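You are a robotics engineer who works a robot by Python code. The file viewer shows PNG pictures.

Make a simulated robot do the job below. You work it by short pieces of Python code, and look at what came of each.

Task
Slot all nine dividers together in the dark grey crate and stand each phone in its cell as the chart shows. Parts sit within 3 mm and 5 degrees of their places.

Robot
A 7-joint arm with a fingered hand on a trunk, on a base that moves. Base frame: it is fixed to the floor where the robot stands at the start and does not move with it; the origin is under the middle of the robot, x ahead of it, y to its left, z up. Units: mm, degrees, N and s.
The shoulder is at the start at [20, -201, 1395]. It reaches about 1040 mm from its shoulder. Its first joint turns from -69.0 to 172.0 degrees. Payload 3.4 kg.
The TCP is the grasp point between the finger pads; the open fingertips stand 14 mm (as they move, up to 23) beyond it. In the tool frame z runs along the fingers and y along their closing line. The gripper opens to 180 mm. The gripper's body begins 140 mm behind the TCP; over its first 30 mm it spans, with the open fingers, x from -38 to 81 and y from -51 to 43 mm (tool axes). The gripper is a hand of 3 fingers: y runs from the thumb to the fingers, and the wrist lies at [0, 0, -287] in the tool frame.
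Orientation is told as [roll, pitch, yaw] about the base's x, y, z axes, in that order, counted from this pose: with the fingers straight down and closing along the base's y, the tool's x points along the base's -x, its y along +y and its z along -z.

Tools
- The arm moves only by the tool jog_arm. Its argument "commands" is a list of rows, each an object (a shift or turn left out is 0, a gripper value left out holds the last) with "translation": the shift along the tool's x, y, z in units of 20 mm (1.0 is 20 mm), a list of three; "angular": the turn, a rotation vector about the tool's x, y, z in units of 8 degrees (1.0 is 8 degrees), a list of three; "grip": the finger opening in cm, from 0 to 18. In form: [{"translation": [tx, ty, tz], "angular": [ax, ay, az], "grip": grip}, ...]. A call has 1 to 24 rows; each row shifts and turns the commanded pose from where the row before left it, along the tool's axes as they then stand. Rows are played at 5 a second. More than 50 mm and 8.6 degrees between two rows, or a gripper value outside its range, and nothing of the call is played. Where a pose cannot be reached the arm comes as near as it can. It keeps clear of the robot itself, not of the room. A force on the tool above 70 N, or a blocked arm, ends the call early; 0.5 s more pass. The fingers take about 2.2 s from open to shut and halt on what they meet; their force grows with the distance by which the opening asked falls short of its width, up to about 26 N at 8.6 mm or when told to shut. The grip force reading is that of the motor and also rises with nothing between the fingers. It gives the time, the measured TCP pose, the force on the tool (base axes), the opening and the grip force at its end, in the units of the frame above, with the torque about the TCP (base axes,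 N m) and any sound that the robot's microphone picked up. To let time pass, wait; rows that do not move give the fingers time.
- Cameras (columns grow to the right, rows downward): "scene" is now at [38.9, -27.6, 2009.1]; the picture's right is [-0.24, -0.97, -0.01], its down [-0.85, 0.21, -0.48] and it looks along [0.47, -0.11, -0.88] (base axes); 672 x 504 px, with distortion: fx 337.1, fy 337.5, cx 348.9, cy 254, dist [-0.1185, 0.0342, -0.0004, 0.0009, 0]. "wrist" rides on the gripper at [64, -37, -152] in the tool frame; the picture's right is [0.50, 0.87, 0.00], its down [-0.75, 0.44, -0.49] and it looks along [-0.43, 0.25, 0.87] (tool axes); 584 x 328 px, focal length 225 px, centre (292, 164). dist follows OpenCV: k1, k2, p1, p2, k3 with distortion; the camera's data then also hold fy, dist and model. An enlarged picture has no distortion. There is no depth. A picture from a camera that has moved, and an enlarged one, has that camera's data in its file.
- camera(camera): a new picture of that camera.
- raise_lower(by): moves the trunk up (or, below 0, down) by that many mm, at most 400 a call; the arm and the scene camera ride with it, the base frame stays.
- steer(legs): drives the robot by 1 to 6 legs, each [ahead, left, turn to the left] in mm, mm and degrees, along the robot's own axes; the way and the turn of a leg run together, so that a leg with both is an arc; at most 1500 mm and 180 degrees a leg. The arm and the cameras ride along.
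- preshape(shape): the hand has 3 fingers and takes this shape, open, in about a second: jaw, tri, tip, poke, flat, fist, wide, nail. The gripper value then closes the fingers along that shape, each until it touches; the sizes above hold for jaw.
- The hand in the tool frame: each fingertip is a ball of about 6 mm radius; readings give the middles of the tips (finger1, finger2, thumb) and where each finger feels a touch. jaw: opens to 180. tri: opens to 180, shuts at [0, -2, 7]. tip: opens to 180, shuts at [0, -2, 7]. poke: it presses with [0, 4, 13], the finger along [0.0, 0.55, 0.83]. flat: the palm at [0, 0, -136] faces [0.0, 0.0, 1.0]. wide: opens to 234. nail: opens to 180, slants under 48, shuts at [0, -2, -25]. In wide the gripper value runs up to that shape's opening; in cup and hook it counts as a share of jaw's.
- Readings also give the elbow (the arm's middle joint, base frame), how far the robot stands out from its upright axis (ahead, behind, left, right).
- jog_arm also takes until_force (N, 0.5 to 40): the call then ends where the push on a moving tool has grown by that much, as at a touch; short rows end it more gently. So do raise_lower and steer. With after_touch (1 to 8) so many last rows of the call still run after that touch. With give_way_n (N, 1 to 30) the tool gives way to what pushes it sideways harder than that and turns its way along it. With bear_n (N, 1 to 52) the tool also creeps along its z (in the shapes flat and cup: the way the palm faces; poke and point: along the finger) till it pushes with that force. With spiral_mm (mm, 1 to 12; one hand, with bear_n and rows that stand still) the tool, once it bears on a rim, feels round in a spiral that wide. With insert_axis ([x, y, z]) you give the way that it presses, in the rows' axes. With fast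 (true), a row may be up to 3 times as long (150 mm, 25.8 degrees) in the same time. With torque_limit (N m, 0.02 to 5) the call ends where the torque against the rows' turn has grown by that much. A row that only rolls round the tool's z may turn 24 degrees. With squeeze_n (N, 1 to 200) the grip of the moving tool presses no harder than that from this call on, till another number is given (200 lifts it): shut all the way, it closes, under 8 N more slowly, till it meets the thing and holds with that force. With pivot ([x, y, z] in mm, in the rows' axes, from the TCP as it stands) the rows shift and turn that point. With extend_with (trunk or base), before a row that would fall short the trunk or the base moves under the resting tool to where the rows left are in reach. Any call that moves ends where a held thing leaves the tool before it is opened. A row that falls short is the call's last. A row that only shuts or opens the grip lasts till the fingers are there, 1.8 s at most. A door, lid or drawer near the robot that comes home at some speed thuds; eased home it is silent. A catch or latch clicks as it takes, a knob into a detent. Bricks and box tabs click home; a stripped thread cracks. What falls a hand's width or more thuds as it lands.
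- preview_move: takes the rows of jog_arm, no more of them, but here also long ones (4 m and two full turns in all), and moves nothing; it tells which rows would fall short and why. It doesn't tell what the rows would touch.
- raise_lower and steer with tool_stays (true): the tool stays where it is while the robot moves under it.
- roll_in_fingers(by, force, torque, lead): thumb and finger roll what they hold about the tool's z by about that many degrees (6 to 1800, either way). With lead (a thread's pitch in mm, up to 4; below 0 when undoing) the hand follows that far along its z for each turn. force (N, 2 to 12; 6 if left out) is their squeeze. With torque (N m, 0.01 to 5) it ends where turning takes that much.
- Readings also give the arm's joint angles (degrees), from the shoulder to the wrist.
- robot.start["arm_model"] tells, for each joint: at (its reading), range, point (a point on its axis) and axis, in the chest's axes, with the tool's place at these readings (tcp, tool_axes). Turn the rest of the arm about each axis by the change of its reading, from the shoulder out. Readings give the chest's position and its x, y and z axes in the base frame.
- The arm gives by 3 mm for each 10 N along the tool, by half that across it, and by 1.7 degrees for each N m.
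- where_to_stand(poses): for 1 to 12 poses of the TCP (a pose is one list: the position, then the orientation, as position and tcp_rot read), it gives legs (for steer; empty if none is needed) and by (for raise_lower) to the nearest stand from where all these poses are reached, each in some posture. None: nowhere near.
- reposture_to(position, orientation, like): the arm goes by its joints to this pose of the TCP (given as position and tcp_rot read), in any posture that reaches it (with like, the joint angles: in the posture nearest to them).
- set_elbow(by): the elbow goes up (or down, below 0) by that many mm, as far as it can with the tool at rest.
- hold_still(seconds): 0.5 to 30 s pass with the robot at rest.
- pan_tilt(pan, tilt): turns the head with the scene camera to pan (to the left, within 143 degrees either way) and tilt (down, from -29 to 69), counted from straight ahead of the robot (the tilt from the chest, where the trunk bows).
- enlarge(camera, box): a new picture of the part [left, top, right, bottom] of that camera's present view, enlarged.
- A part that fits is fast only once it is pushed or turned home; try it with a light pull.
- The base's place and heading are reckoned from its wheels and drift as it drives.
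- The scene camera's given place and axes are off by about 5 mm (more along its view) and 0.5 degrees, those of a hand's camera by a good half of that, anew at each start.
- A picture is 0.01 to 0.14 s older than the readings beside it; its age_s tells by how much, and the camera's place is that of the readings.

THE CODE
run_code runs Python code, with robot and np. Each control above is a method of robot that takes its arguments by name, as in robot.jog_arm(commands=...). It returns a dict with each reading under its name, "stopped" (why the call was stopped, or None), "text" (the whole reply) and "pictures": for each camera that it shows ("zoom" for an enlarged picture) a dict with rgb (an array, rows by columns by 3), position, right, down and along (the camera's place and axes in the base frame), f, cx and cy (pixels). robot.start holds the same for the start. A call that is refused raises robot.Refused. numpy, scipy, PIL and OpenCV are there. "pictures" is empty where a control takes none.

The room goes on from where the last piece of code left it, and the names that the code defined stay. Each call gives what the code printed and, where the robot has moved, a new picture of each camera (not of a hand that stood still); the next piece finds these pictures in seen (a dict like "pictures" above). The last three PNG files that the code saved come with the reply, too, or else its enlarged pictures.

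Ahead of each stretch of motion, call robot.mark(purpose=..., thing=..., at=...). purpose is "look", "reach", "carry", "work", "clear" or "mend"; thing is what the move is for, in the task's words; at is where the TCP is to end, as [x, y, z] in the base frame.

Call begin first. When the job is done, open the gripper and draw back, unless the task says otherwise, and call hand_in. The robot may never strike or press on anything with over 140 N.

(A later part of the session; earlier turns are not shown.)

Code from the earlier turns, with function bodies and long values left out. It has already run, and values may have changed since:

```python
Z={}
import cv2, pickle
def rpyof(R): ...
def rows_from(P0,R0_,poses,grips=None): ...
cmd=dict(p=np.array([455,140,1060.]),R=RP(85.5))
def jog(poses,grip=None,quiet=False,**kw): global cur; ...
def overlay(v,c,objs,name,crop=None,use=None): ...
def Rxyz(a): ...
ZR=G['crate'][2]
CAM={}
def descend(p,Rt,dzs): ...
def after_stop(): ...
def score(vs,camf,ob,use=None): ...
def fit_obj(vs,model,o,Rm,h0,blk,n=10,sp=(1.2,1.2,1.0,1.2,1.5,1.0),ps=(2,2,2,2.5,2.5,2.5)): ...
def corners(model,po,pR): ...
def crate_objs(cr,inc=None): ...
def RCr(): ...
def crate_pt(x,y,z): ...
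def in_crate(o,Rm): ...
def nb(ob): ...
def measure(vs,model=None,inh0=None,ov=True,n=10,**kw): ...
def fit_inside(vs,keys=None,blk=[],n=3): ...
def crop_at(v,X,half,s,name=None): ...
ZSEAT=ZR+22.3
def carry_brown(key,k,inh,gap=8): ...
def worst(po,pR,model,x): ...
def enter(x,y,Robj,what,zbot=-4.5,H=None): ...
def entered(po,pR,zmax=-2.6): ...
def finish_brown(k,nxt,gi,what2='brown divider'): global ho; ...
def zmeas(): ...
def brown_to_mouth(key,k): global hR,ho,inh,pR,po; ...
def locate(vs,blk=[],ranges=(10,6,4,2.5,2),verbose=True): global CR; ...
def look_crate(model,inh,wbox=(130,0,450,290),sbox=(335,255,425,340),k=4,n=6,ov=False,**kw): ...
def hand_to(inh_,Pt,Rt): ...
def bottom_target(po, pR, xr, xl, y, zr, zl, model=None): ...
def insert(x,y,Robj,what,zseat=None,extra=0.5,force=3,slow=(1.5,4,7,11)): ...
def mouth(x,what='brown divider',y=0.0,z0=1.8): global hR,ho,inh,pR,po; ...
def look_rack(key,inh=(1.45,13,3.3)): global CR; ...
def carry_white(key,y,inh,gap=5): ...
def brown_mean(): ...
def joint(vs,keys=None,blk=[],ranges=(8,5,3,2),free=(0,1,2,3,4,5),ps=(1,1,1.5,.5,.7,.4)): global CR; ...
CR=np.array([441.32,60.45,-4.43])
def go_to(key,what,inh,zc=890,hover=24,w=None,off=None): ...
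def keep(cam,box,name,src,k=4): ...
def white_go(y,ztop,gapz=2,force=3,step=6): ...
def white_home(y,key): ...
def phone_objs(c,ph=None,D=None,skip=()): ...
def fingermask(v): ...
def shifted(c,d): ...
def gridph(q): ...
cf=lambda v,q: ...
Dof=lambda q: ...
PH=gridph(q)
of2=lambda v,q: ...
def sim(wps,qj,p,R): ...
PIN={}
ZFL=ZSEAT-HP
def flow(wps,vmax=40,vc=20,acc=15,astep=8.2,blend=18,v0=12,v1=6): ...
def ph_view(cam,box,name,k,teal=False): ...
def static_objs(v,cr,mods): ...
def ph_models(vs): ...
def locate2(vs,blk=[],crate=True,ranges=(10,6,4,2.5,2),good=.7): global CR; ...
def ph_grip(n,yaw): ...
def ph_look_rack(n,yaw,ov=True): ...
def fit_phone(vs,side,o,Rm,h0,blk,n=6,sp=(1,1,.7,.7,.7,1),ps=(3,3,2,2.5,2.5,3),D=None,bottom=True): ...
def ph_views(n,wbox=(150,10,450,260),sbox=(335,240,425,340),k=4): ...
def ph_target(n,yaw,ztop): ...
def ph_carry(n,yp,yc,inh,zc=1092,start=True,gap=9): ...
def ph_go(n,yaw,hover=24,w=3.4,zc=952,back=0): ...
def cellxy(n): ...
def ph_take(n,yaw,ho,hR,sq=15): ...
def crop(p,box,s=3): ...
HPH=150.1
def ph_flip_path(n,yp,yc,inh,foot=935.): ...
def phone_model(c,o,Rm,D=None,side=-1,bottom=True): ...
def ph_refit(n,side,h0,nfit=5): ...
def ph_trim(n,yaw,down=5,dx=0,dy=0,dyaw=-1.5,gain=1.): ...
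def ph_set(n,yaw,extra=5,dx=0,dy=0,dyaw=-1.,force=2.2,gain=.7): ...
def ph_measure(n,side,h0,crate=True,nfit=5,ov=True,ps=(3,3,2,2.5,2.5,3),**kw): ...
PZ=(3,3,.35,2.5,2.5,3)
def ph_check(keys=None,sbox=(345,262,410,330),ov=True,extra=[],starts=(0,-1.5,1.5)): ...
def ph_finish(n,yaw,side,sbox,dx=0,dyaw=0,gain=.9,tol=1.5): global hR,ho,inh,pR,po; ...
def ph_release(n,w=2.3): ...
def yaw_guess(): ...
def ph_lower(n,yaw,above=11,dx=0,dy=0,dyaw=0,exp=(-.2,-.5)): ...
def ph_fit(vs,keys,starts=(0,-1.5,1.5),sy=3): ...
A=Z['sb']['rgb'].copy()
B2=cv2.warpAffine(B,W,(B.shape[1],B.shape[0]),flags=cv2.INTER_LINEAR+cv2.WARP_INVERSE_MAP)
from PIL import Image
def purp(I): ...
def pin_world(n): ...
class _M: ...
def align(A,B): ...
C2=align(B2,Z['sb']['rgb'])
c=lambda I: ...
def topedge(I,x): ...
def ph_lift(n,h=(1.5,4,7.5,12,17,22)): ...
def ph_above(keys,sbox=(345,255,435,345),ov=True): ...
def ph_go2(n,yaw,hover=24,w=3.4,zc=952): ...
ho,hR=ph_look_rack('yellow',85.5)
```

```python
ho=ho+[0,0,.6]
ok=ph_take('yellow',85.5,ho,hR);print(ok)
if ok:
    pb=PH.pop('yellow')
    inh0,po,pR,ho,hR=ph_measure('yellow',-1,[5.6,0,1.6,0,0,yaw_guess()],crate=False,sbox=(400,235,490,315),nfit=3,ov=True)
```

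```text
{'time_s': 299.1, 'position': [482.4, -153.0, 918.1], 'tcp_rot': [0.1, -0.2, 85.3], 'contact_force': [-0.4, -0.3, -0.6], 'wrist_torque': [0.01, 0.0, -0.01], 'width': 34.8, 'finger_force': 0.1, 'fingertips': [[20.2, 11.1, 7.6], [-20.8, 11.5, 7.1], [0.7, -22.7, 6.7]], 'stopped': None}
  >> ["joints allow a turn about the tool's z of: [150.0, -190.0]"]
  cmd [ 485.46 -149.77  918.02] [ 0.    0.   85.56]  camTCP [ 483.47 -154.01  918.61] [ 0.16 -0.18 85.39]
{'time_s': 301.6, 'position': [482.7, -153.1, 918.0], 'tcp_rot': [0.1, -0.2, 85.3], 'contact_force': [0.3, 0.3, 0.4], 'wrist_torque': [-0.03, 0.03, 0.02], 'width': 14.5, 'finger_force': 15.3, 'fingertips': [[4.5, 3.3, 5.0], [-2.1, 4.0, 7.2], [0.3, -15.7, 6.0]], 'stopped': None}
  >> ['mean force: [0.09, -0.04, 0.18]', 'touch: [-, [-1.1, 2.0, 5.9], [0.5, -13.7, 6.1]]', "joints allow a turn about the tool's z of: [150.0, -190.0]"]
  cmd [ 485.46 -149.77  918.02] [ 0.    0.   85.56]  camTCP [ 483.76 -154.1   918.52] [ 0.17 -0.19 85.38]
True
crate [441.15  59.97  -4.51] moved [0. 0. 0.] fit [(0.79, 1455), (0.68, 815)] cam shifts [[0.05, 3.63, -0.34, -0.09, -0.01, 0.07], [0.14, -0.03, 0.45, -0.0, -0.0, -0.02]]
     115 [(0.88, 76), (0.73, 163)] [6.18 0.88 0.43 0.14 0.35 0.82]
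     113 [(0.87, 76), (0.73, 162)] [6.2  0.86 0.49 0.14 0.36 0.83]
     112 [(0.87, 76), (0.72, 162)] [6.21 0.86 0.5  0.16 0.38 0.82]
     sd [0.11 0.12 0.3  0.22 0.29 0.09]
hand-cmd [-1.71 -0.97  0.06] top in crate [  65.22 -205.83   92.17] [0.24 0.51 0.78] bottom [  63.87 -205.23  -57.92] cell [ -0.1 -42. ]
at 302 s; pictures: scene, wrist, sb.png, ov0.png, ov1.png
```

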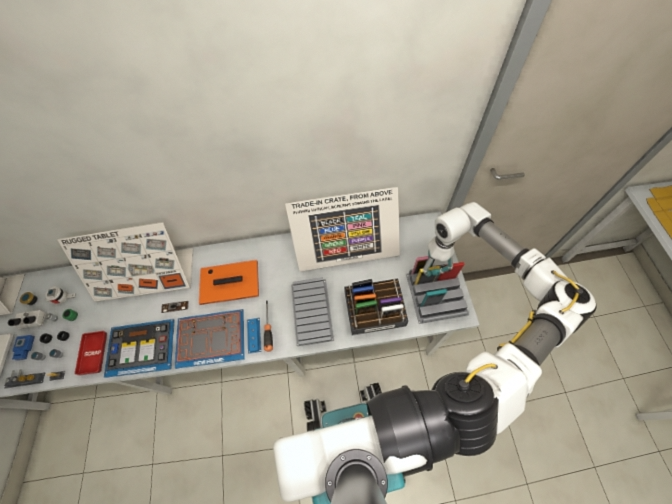

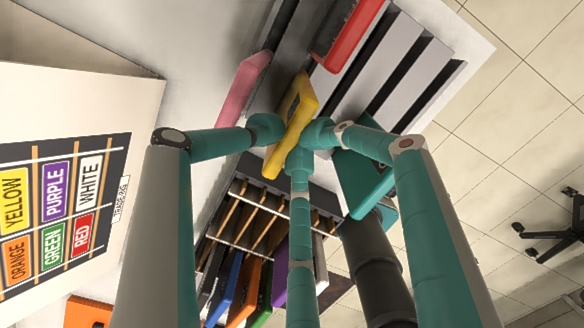

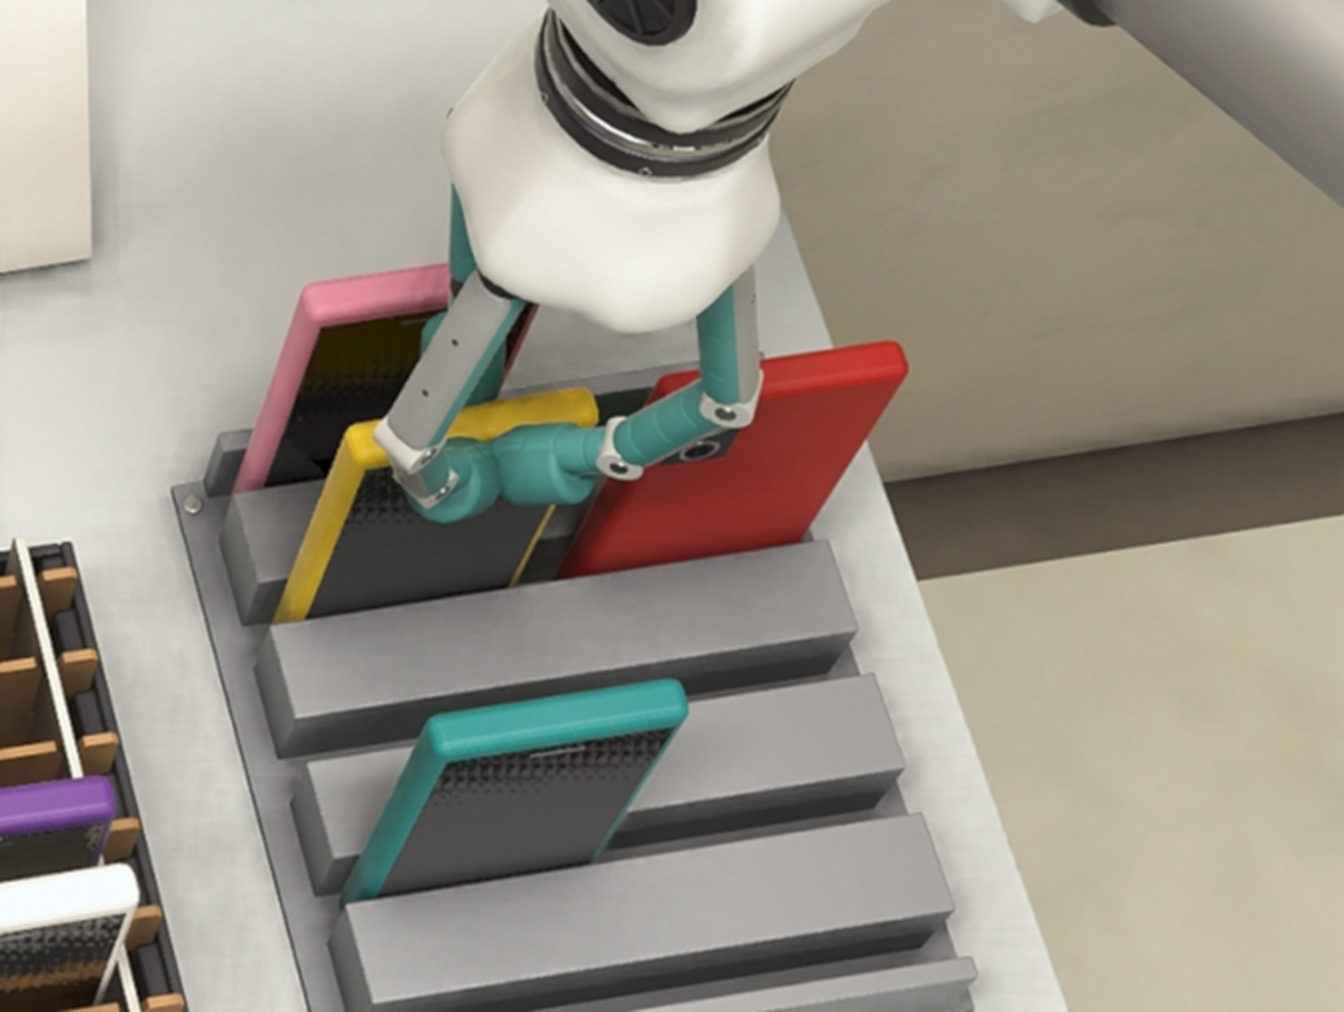

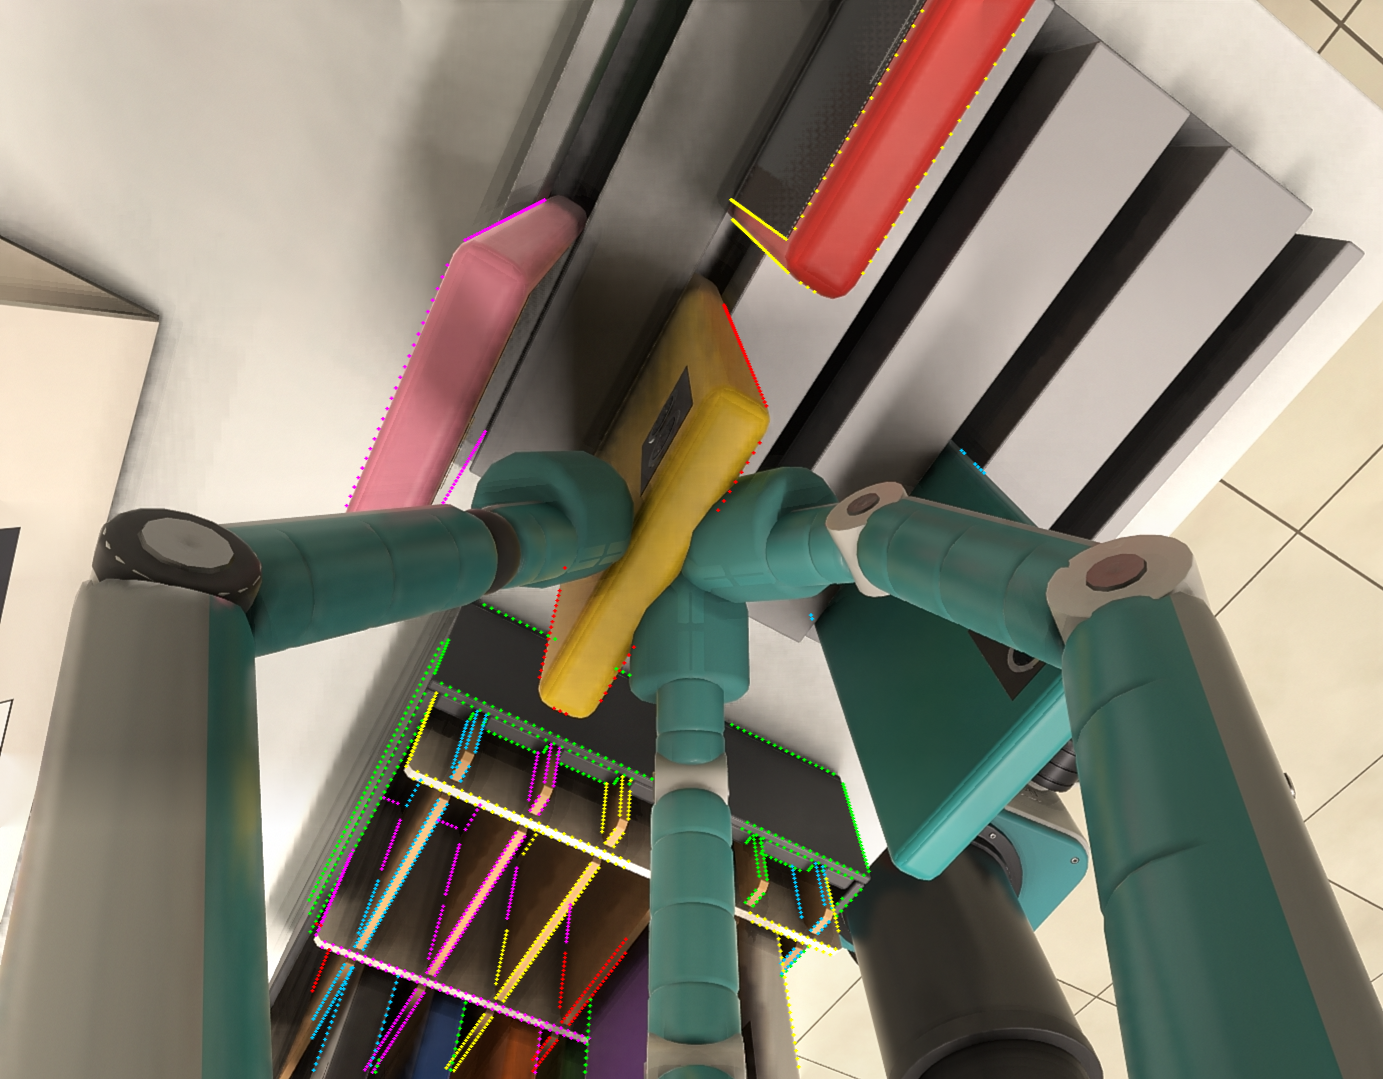

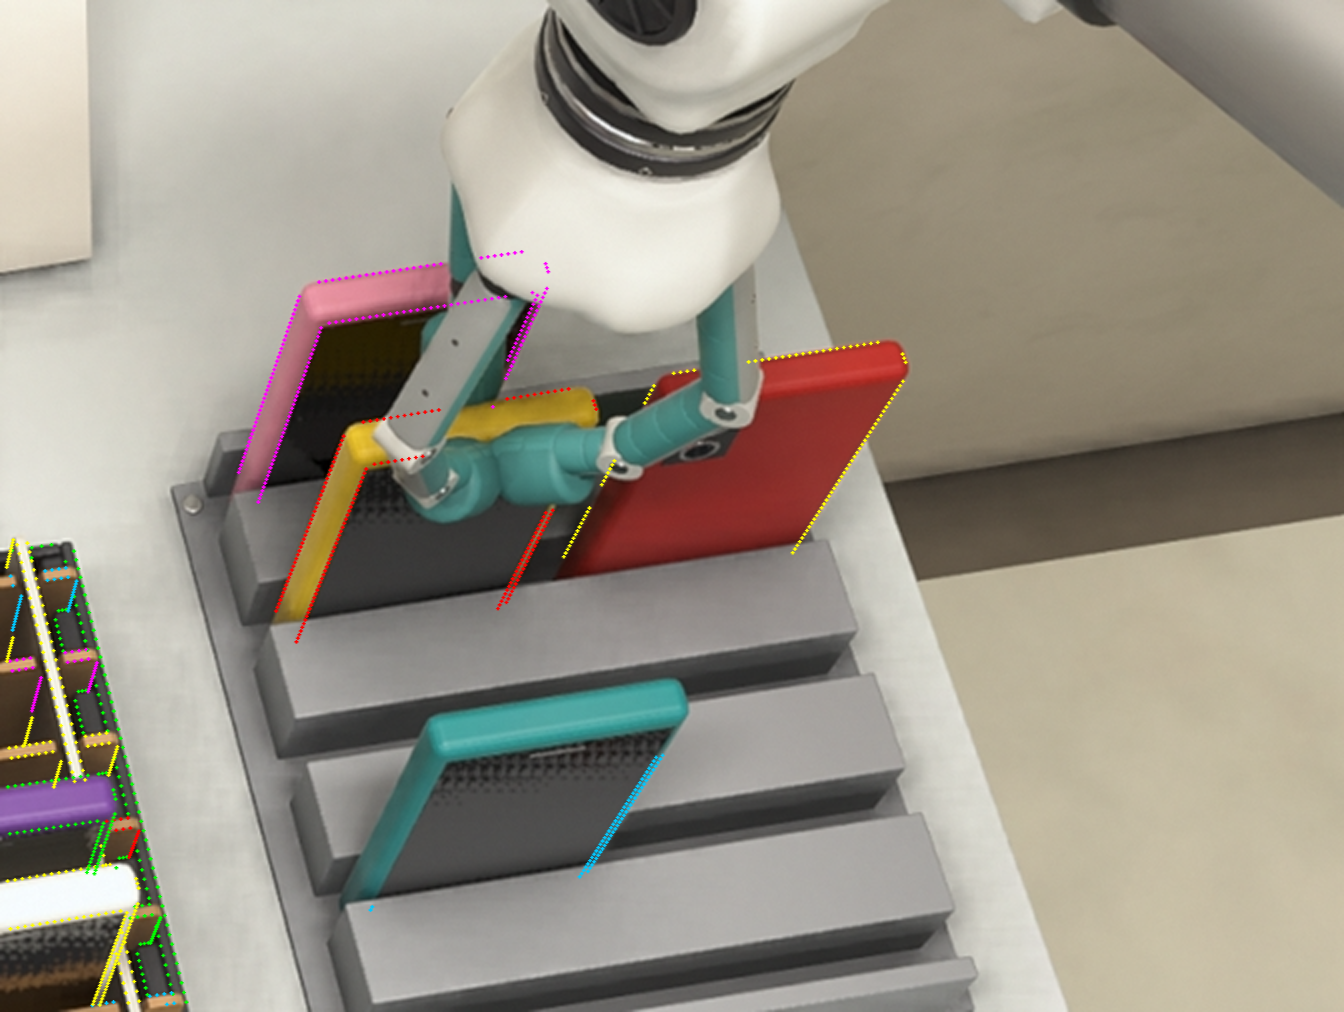

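```python
print(ZSEAT,ZFL,ZR)
inh=inh0.copy();inh[5]=2.5;inh[3:5]=[0,.2]
ps=ph_carry('yellow',85.5,85.5,inh,start=True,zc=ZSEAT+HPH+30,gap=12)
for p,_ in ps:print(p)
if len(ps)<=24:
    r=jog(ps)
    print(yaw_guess())
    h0=inh.copy();h0[5]=yaw_guess()
    inh,po,pR,ho,hR=ph_measure('yellow',-1,h0,sbox=(345,245,435,340),ps=(3,3,.8,2.5,2.5,3))
```

```text
848.6159717402309 769.5943520306587 826.3159717402309
14 every row is in reach
[ 485.46 -149.77  922.02]
[ 485.46 -149.77  930.02]
[ 485.46 -149.77  942.02]
[ 485.46 -149.77  960.96]
[ 485.46 -149.77  991.85]
[ 485.35 -149.45 1018.41]
[ 482.29 -139.94 1028.37]
[ 473.81 -113.66 1028.72]
[ 462.77  -79.45 1028.72]
[ 452.04  -46.19 1028.72]
[ 441.31  -12.93 1028.72]
[ 434.18    9.19 1028.01]
[ 431.52   17.44 1019.93]
[ 431.5    17.48 1010.27]
{'time_s': 305.6, 'position': [432.9, 16.1, 1010.4], 'tcp_rot': [0.0, -0.2, 83.2], 'contact_force': [-0.7, 1.1, -1.5], 'wrist_torque': [-0.01, 0.02, -0.04], 'width': 14.6, 'finger_force': 15.2, 'fingertips': [[4.5, 3.3, 5.0], [-2.1, 4.0, 7.2], [0.3, -15.7, 6.0]], 'stopped': None}
  >> ['touch: [-, [-1.4, 1.9, 6.0], [0.4, -13.0, 6.0]]', "joints allow a turn about the tool's z of: [120.0, -220.0]"]
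  cmd [ 431.5    17.48 1010.27] [-0.2  -0.01 82.99]  camTCP [ 432.19   16.88 1011.56] [-0.16 -0.23 83.23]
1.56
crate [441.24  59.99  -4.51] moved [0.1  0.02 0.  ] fit [(0.75, 1867), (0.71, 2894)] cam shifts [[-0.3, 0.38, -1.21, 0.0, 0.14, -0.05], [0.52, -0.41, -1.02, -0.0, -0.0, 0.01]]
     132 [(0.84, 106), (0.73, 172)] [ 6.09  1.07  0.1  -1.4  -0.09  1.46]
     132 [(0.82, 106), (0.75, 172)] [ 6.09  1.13  0.27 -1.44 -0.1   1.43]
     132 [(0.82, 106), (0.75, 172)] [ 6.09  1.13  0.28 -1.44 -0.1   1.43]
     sd [0.11 0.11 0.3  0.07 0.06 0.12]
hand-cmd [ 0.07 -0.2   0.16] top in crate [ -0.16 -42.51 184.22] [-1.19 -0.12 -0.86] bottom [  0.1  -45.63  34.15] cell [ -0.1 -42. ]
at 306 s; pictures: scene, wrist, sb.png, ov0.png, ov1.png
```

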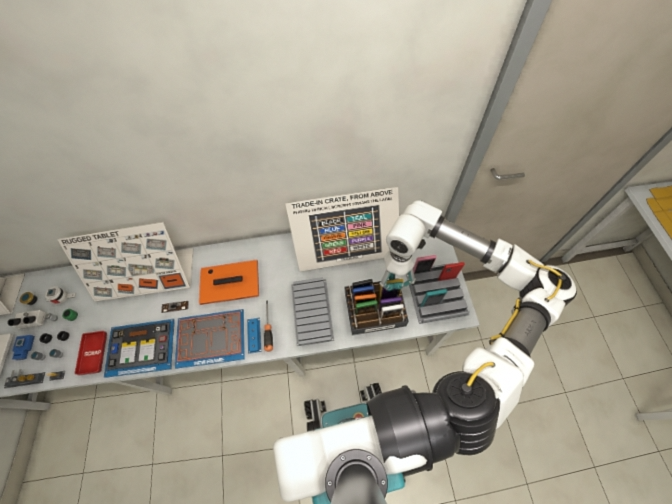

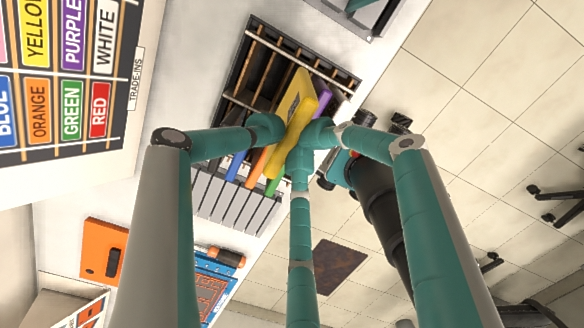

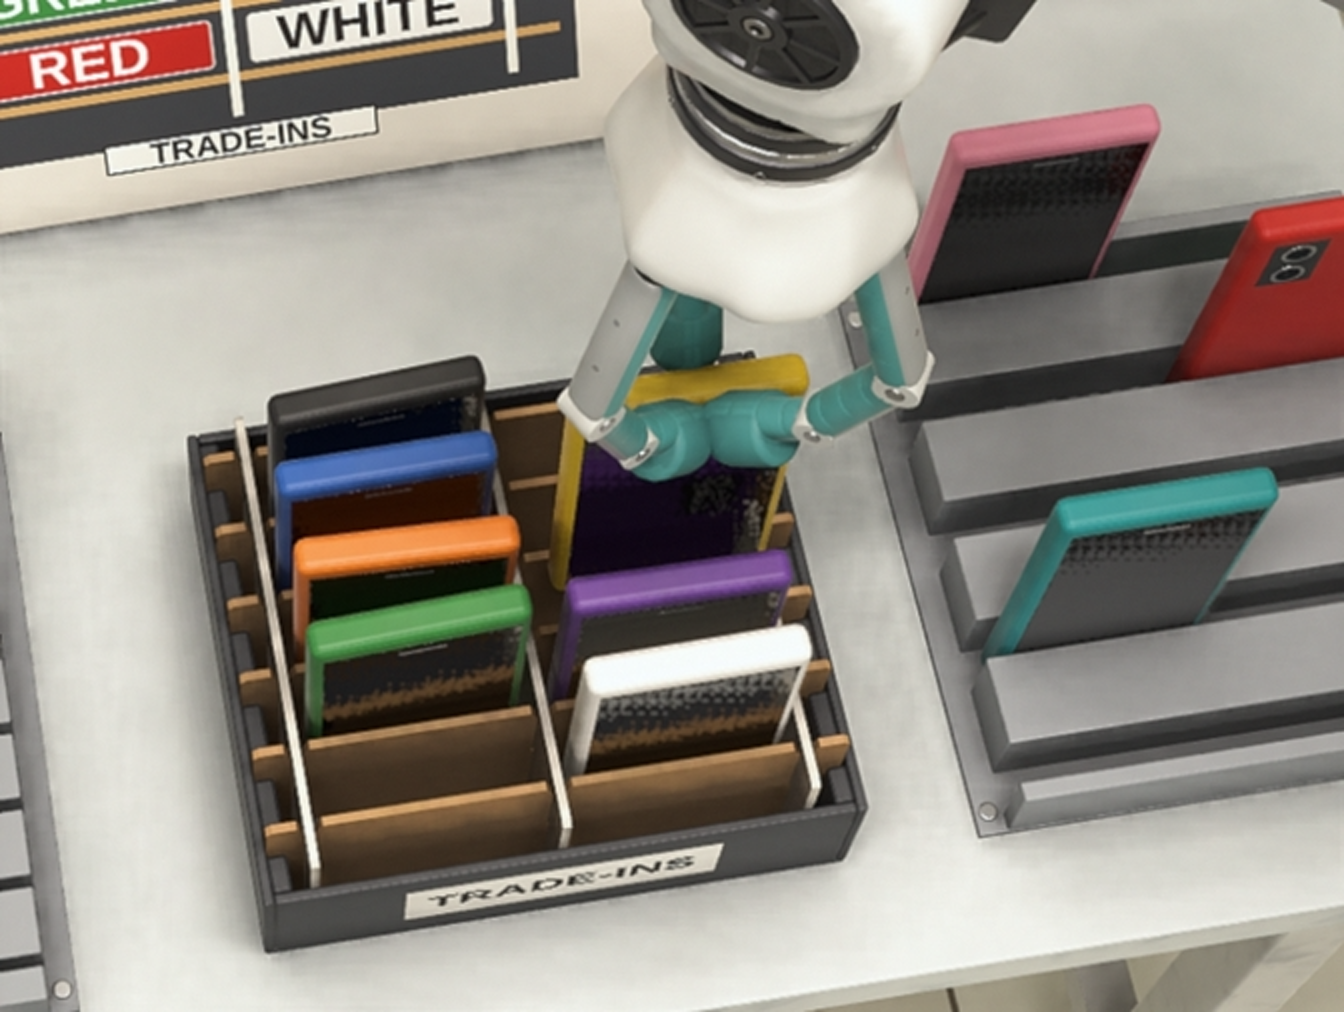

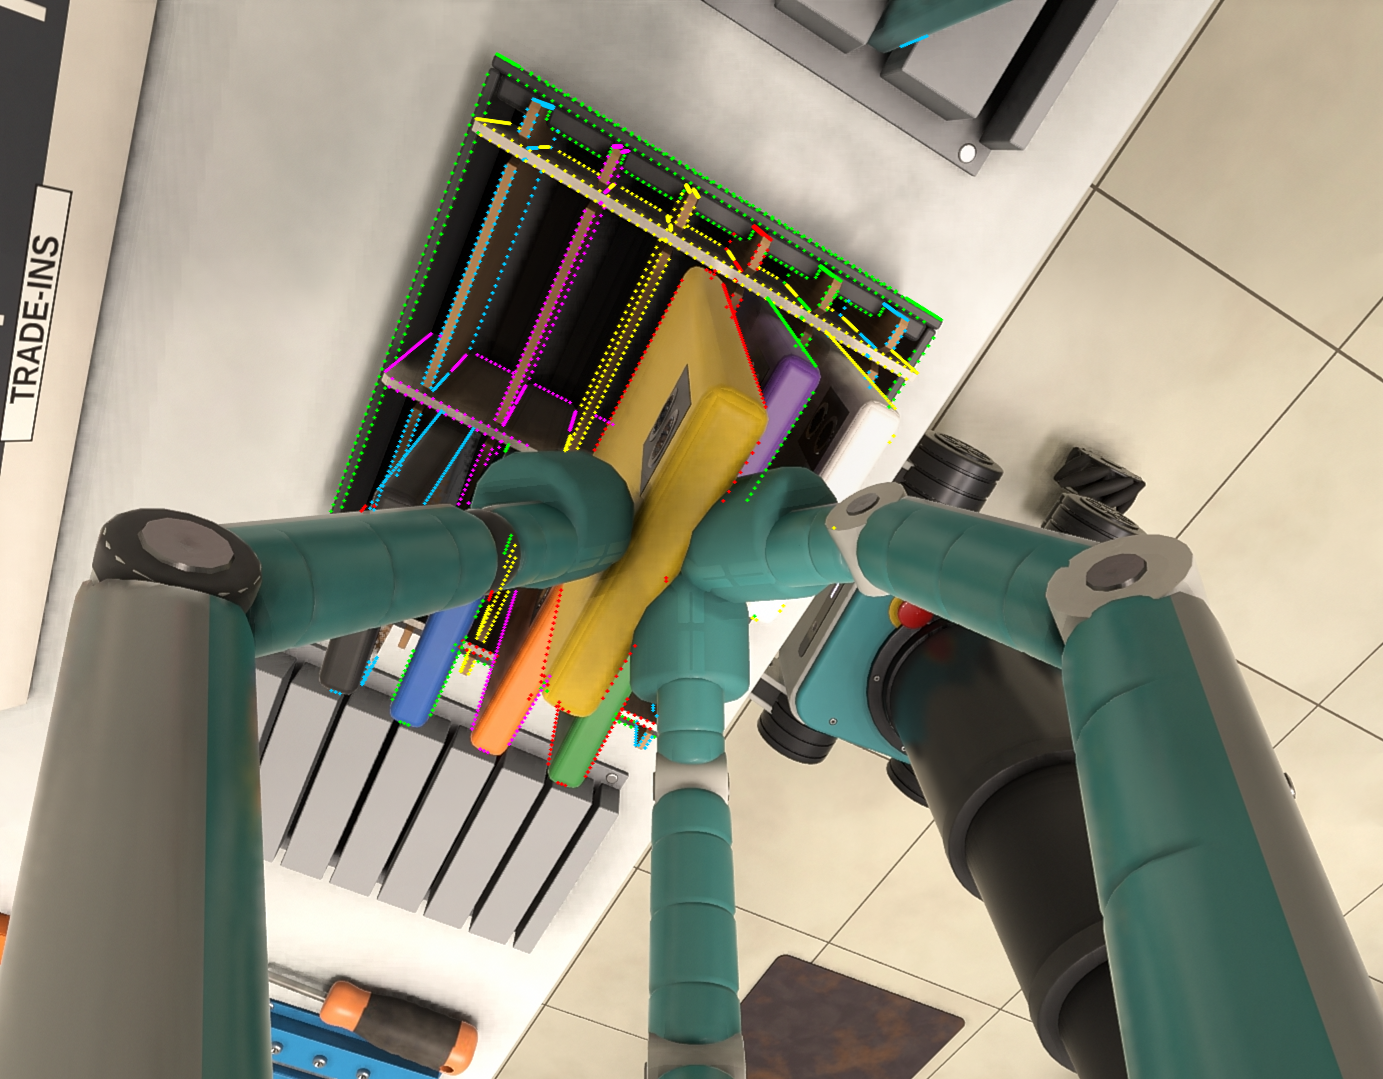

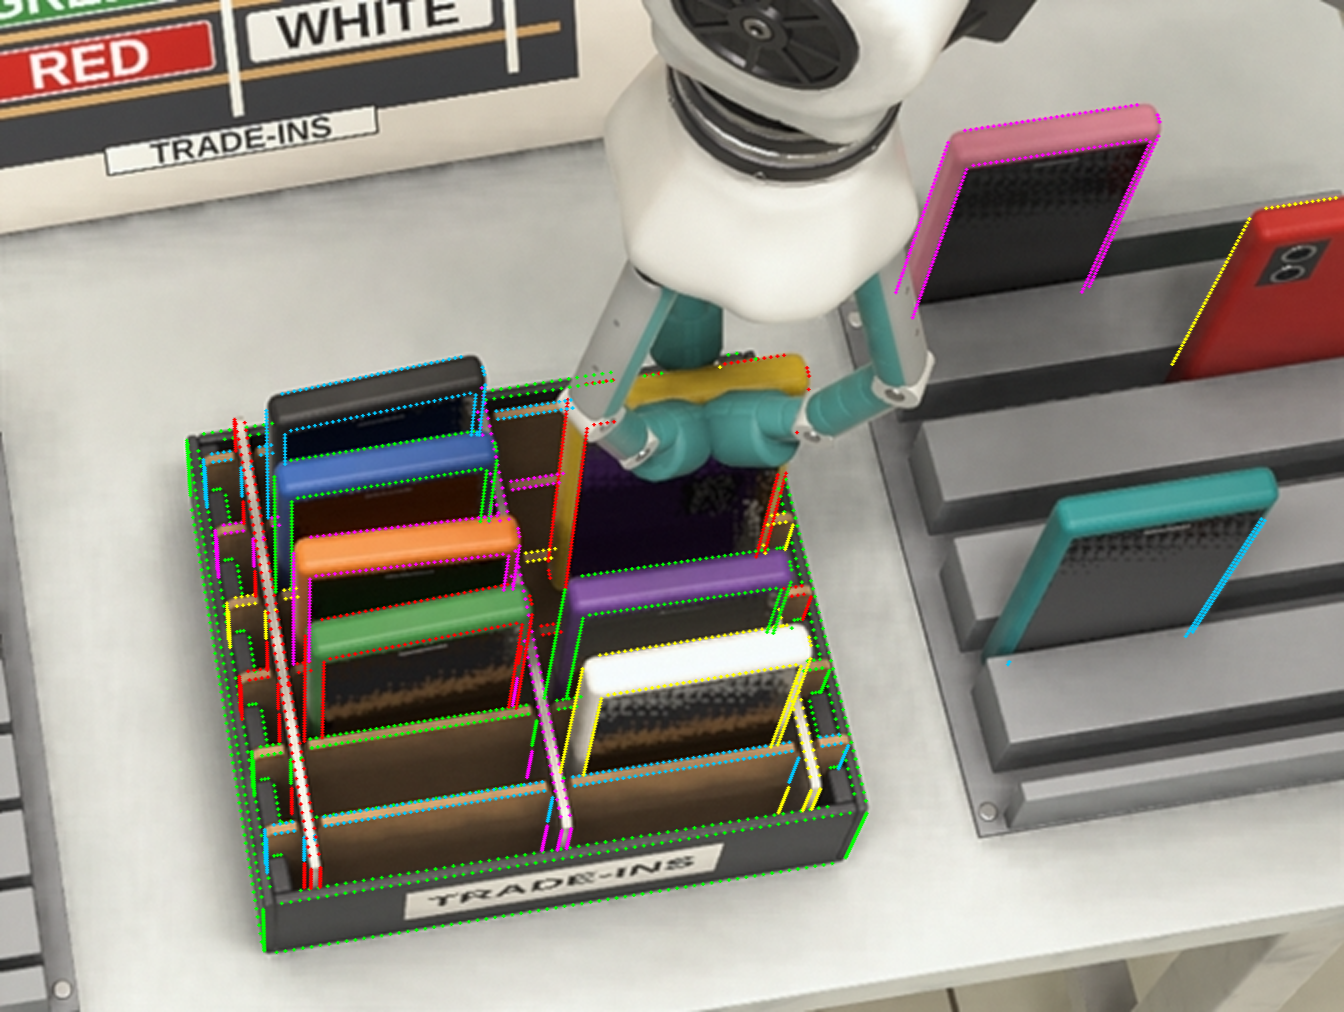

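```python
r=ph_lower('yellow',85.5,above=11,dx=0.0,dy=1.2,dyaw=0,exp=(-.3,-1.5))
print(yaw_guess())
inh,po,pR,ho,hR=ph_measure('yellow',-1,inh,sbox=(345,250,435,340),ps=PZ)
```

```text
shift [ 0.45  2.52 -0.01] [-0.05 -1.19 83.85] 79.84088143791769
{'time_s': 308.0, 'position': [432.6, 16.9, 928.3], 'tcp_rot': [-0.1, -1.2, 83.8], 'contact_force': [0.4, -0.2, -2.2], 'wrist_torque': [-0.02, 0.02, 0.03], 'width': 14.6, 'finger_force': 14.8, 'fingertips': [[4.5, 3.3, 5.0], [-2.1, 4.0, 7.2], [0.3, -15.7, 6.0]], 'stopped': None}
  >> ['touch: [-, [-1.1, 2.4, 6.2], [-0.3, -13.1, 6.3]]', "joints allow a turn about the tool's z of: [120.0, -220.0]"]
  cmd [431.96  20.01 930.42] [-0.05 -1.19 83.85]  camTCP [431.54  17.01 928.95] [-0.12 -1.16 83.66]
1.56
crate [441.25  60.01  -4.5 ] moved [0.01 0.02 0.01] fit [(0.7, 1858), (0.66, 3049)] cam shifts [[1.37, 1.1, 0.06, 0.07, 0.13, 0.01], [0.28, -0.52, -0.8, 0.0, 0.0, 0.01]]
     87 [(0.8, 97), (0.72, 94)] [ 6.1   0.87  0.12 -1.5   0.29  1.69]
     87 [(0.8, 97), (0.72, 94)] [ 6.1   0.87  0.12 -1.5   0.29  1.69]
     87 [(0.79, 97), (0.72, 94)] [ 6.11  0.87  0.12 -1.5   0.29  1.69]
     sd [0.08 0.12 0.22 0.12 0.09 0.1 ]
hand-cmd [ 0.61 -1.72 -1.26] top in crate [  0.75 -41.6  102.98] [-0.29  0.27 -0.14] bottom [  0.03 -42.35 -47.11] cell [ -0.1 -42. ]
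at 308 s; pictures: scene, wrist, sb.png, ov0.png, ov1.png
```

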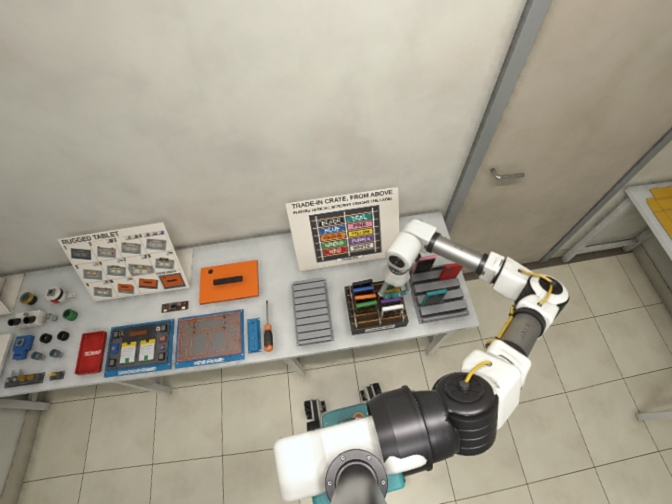

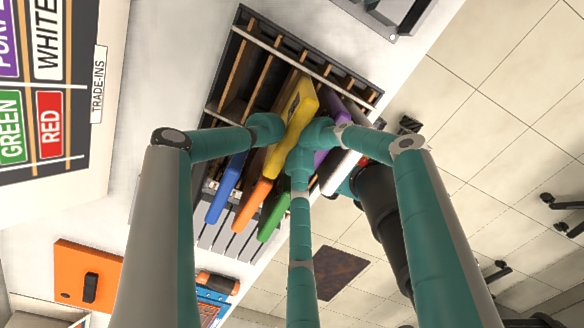

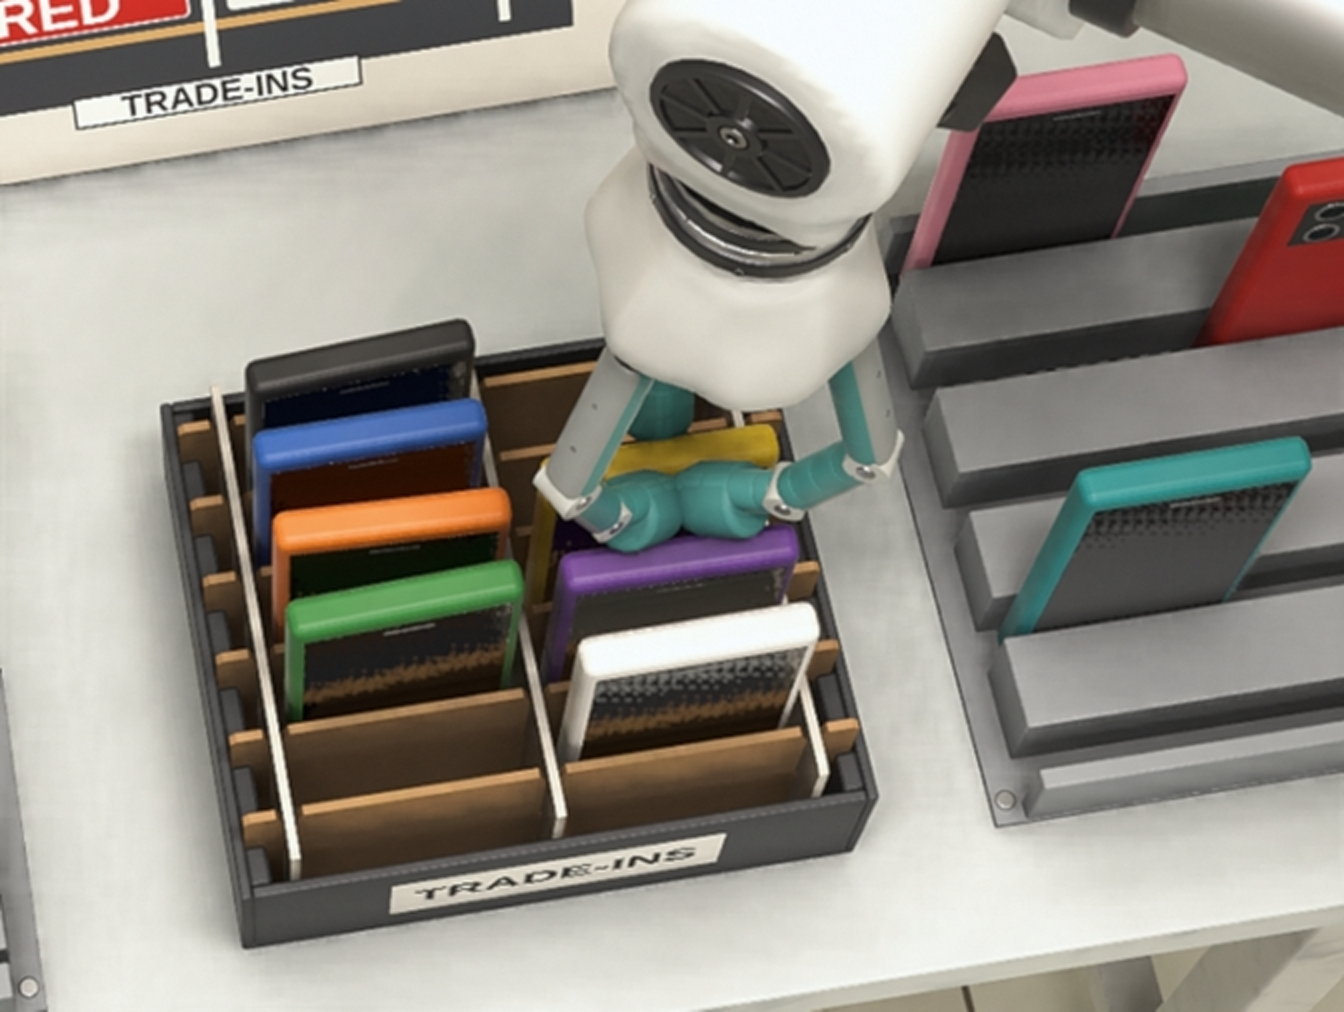

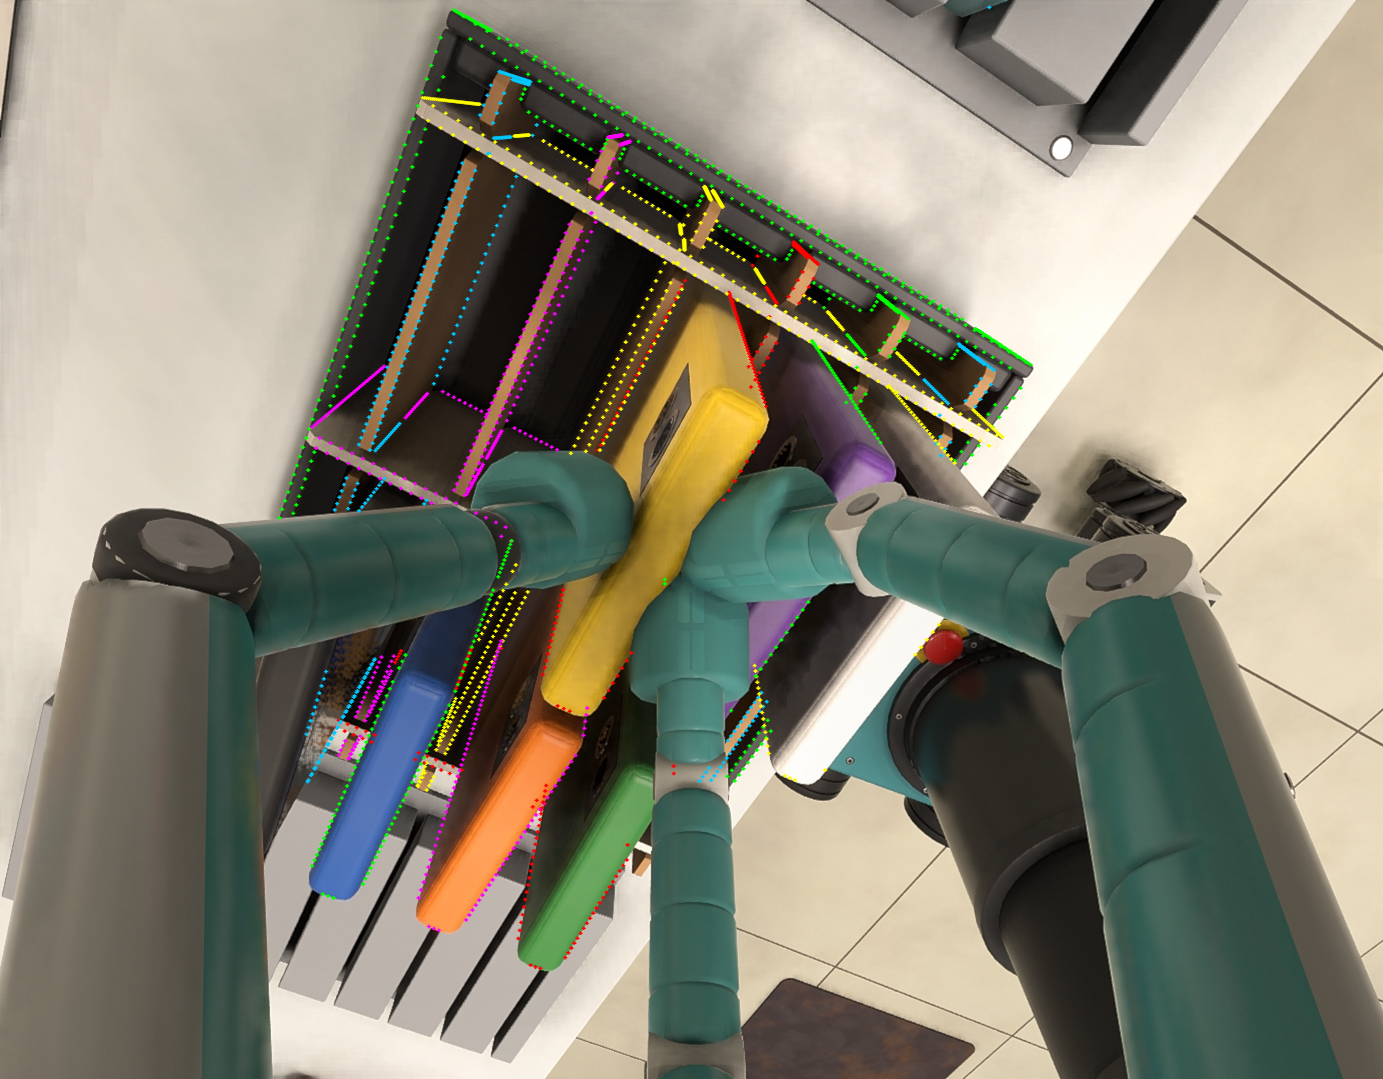

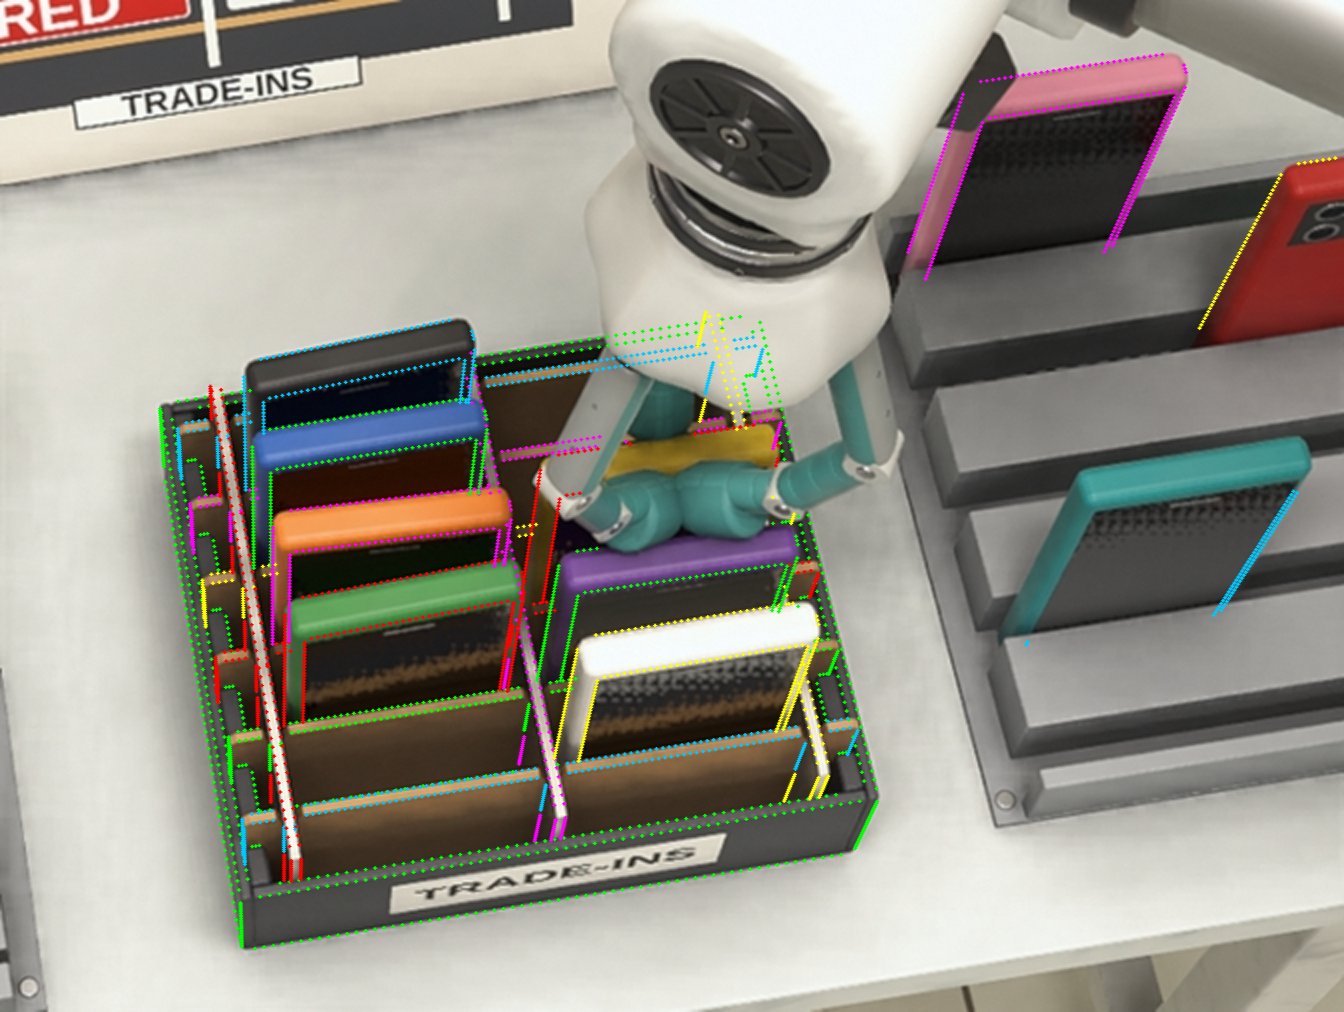

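```python
def ph_down(n,dx=0,dy=0,rot=(0,0,0),extra=5,force=2.2):
    foot=po+pR@[0,0,-HPH];Rc=RCr();dR=Rc@Rxyz(rot)@Rc.T
    p1=cmd['p']+Rc@[dx,dy,0]+(dR@(ho-foot)-(ho-foot));R1=dR@cmd['R'];D=foot[2]-ZFL;z0=zmeas();print('shift',p1-cmd['p'],rpyof(R1),D)
    robot.mark(purpose='carry',thing=n+' phone',at=(p1-[0,0,D]).round(1).tolist())
    dz=([2.5,6] if D>9.3 else [1.8]);dz+=list(np.arange(dz[-1]+2,D+extra+.1,1.5))
    r=jog(descend(p1,R1,dz),until_force=force)
    if r['stopped']:after_stop()
    went=z0-zmeas();print('went',went,'expected',D);return bool(r['stopped'])
ok=ph_down('yellow',dx=-.5,dy=0)
inh,po,pR,ho,hR=ph_measure('yellow',-1,inh,sbox=(345,250,435,340),ps=PZ)
```

```text
shift [-0.5   0.04  0.  ] [-0.05 -1.19 83.85] 9.606694838410817
{'time_s': 310.0, 'position': [431.0, 17.1, 918.9], 'tcp_rot': [-0.1, -1.2, 83.8], 'contact_force': [-0.9, -0.4, -0.7], 'wrist_torque': [0.0, 0.01, -0.04], 'width': 14.8, 'finger_force': 15.1, 'fingertips': [[4.5, 3.3, 5.0], [-2.1, 4.0, 7.2], [0.3, -15.7, 6.0]], 'stopped': "stopped in row 7: the force on the tool changed by as much as was asked; the commanded pose now lies on the row's line, as far along as the tool got"}
  >> ['touch: [-, [-0.3, 1.8, 5.6], [-0.2, -12.4, 5.1]]', "joints allow a turn about the tool's z of: [140.0, -220.0]", "stopped in row 7: the force on the tool changed by as much as was asked; the commanded pose now lies on the row's line, as far along as the tool got"]
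  cmd [431.46  20.05 916.42] [-0.05 -1.19 83.85]  camTCP [432.3   18.11 918.68] [-0.17 -1.22 83.74]
went 9.832303004899813 expected 9.606694838410817
crate [441.29  59.97  -4.5 ] moved [ 0.04 -0.03 -0.  ] fit [(0.68, 1827), (0.65, 3069)] cam shifts [[0.27, 0.11, 0.14, 0.05, 0.17, -0.05], [0.36, -0.5, -0.8, -0.0, -0.0, 0.0]]
     76 [(0.83, 99), (0.58, 84)] [ 6.23  0.66  0.51 -0.64  0.57  1.84]
     75 [(0.83, 99), (0.57, 84)] [ 6.23  0.66  0.51 -0.64  0.57  1.83]
     69 [(0.9, 70), (0.61, 86)] [ 6.07  0.78  0.39 -1.04  0.07  1.86]
     sd [0.09 0.13 0.25 0.12 0.08 0.12]
hand-cmd [ 0.73 -1.67  0.18] top in crate [  0.43 -41.73  93.18] [0.61 0.53 0.04] bottom [ -0.97 -40.13 -56.9 ] cell [ -0.1 -42. ]
at 310 s; pictures: scene, wrist, sb.png, ov0.png, ov1.png
```

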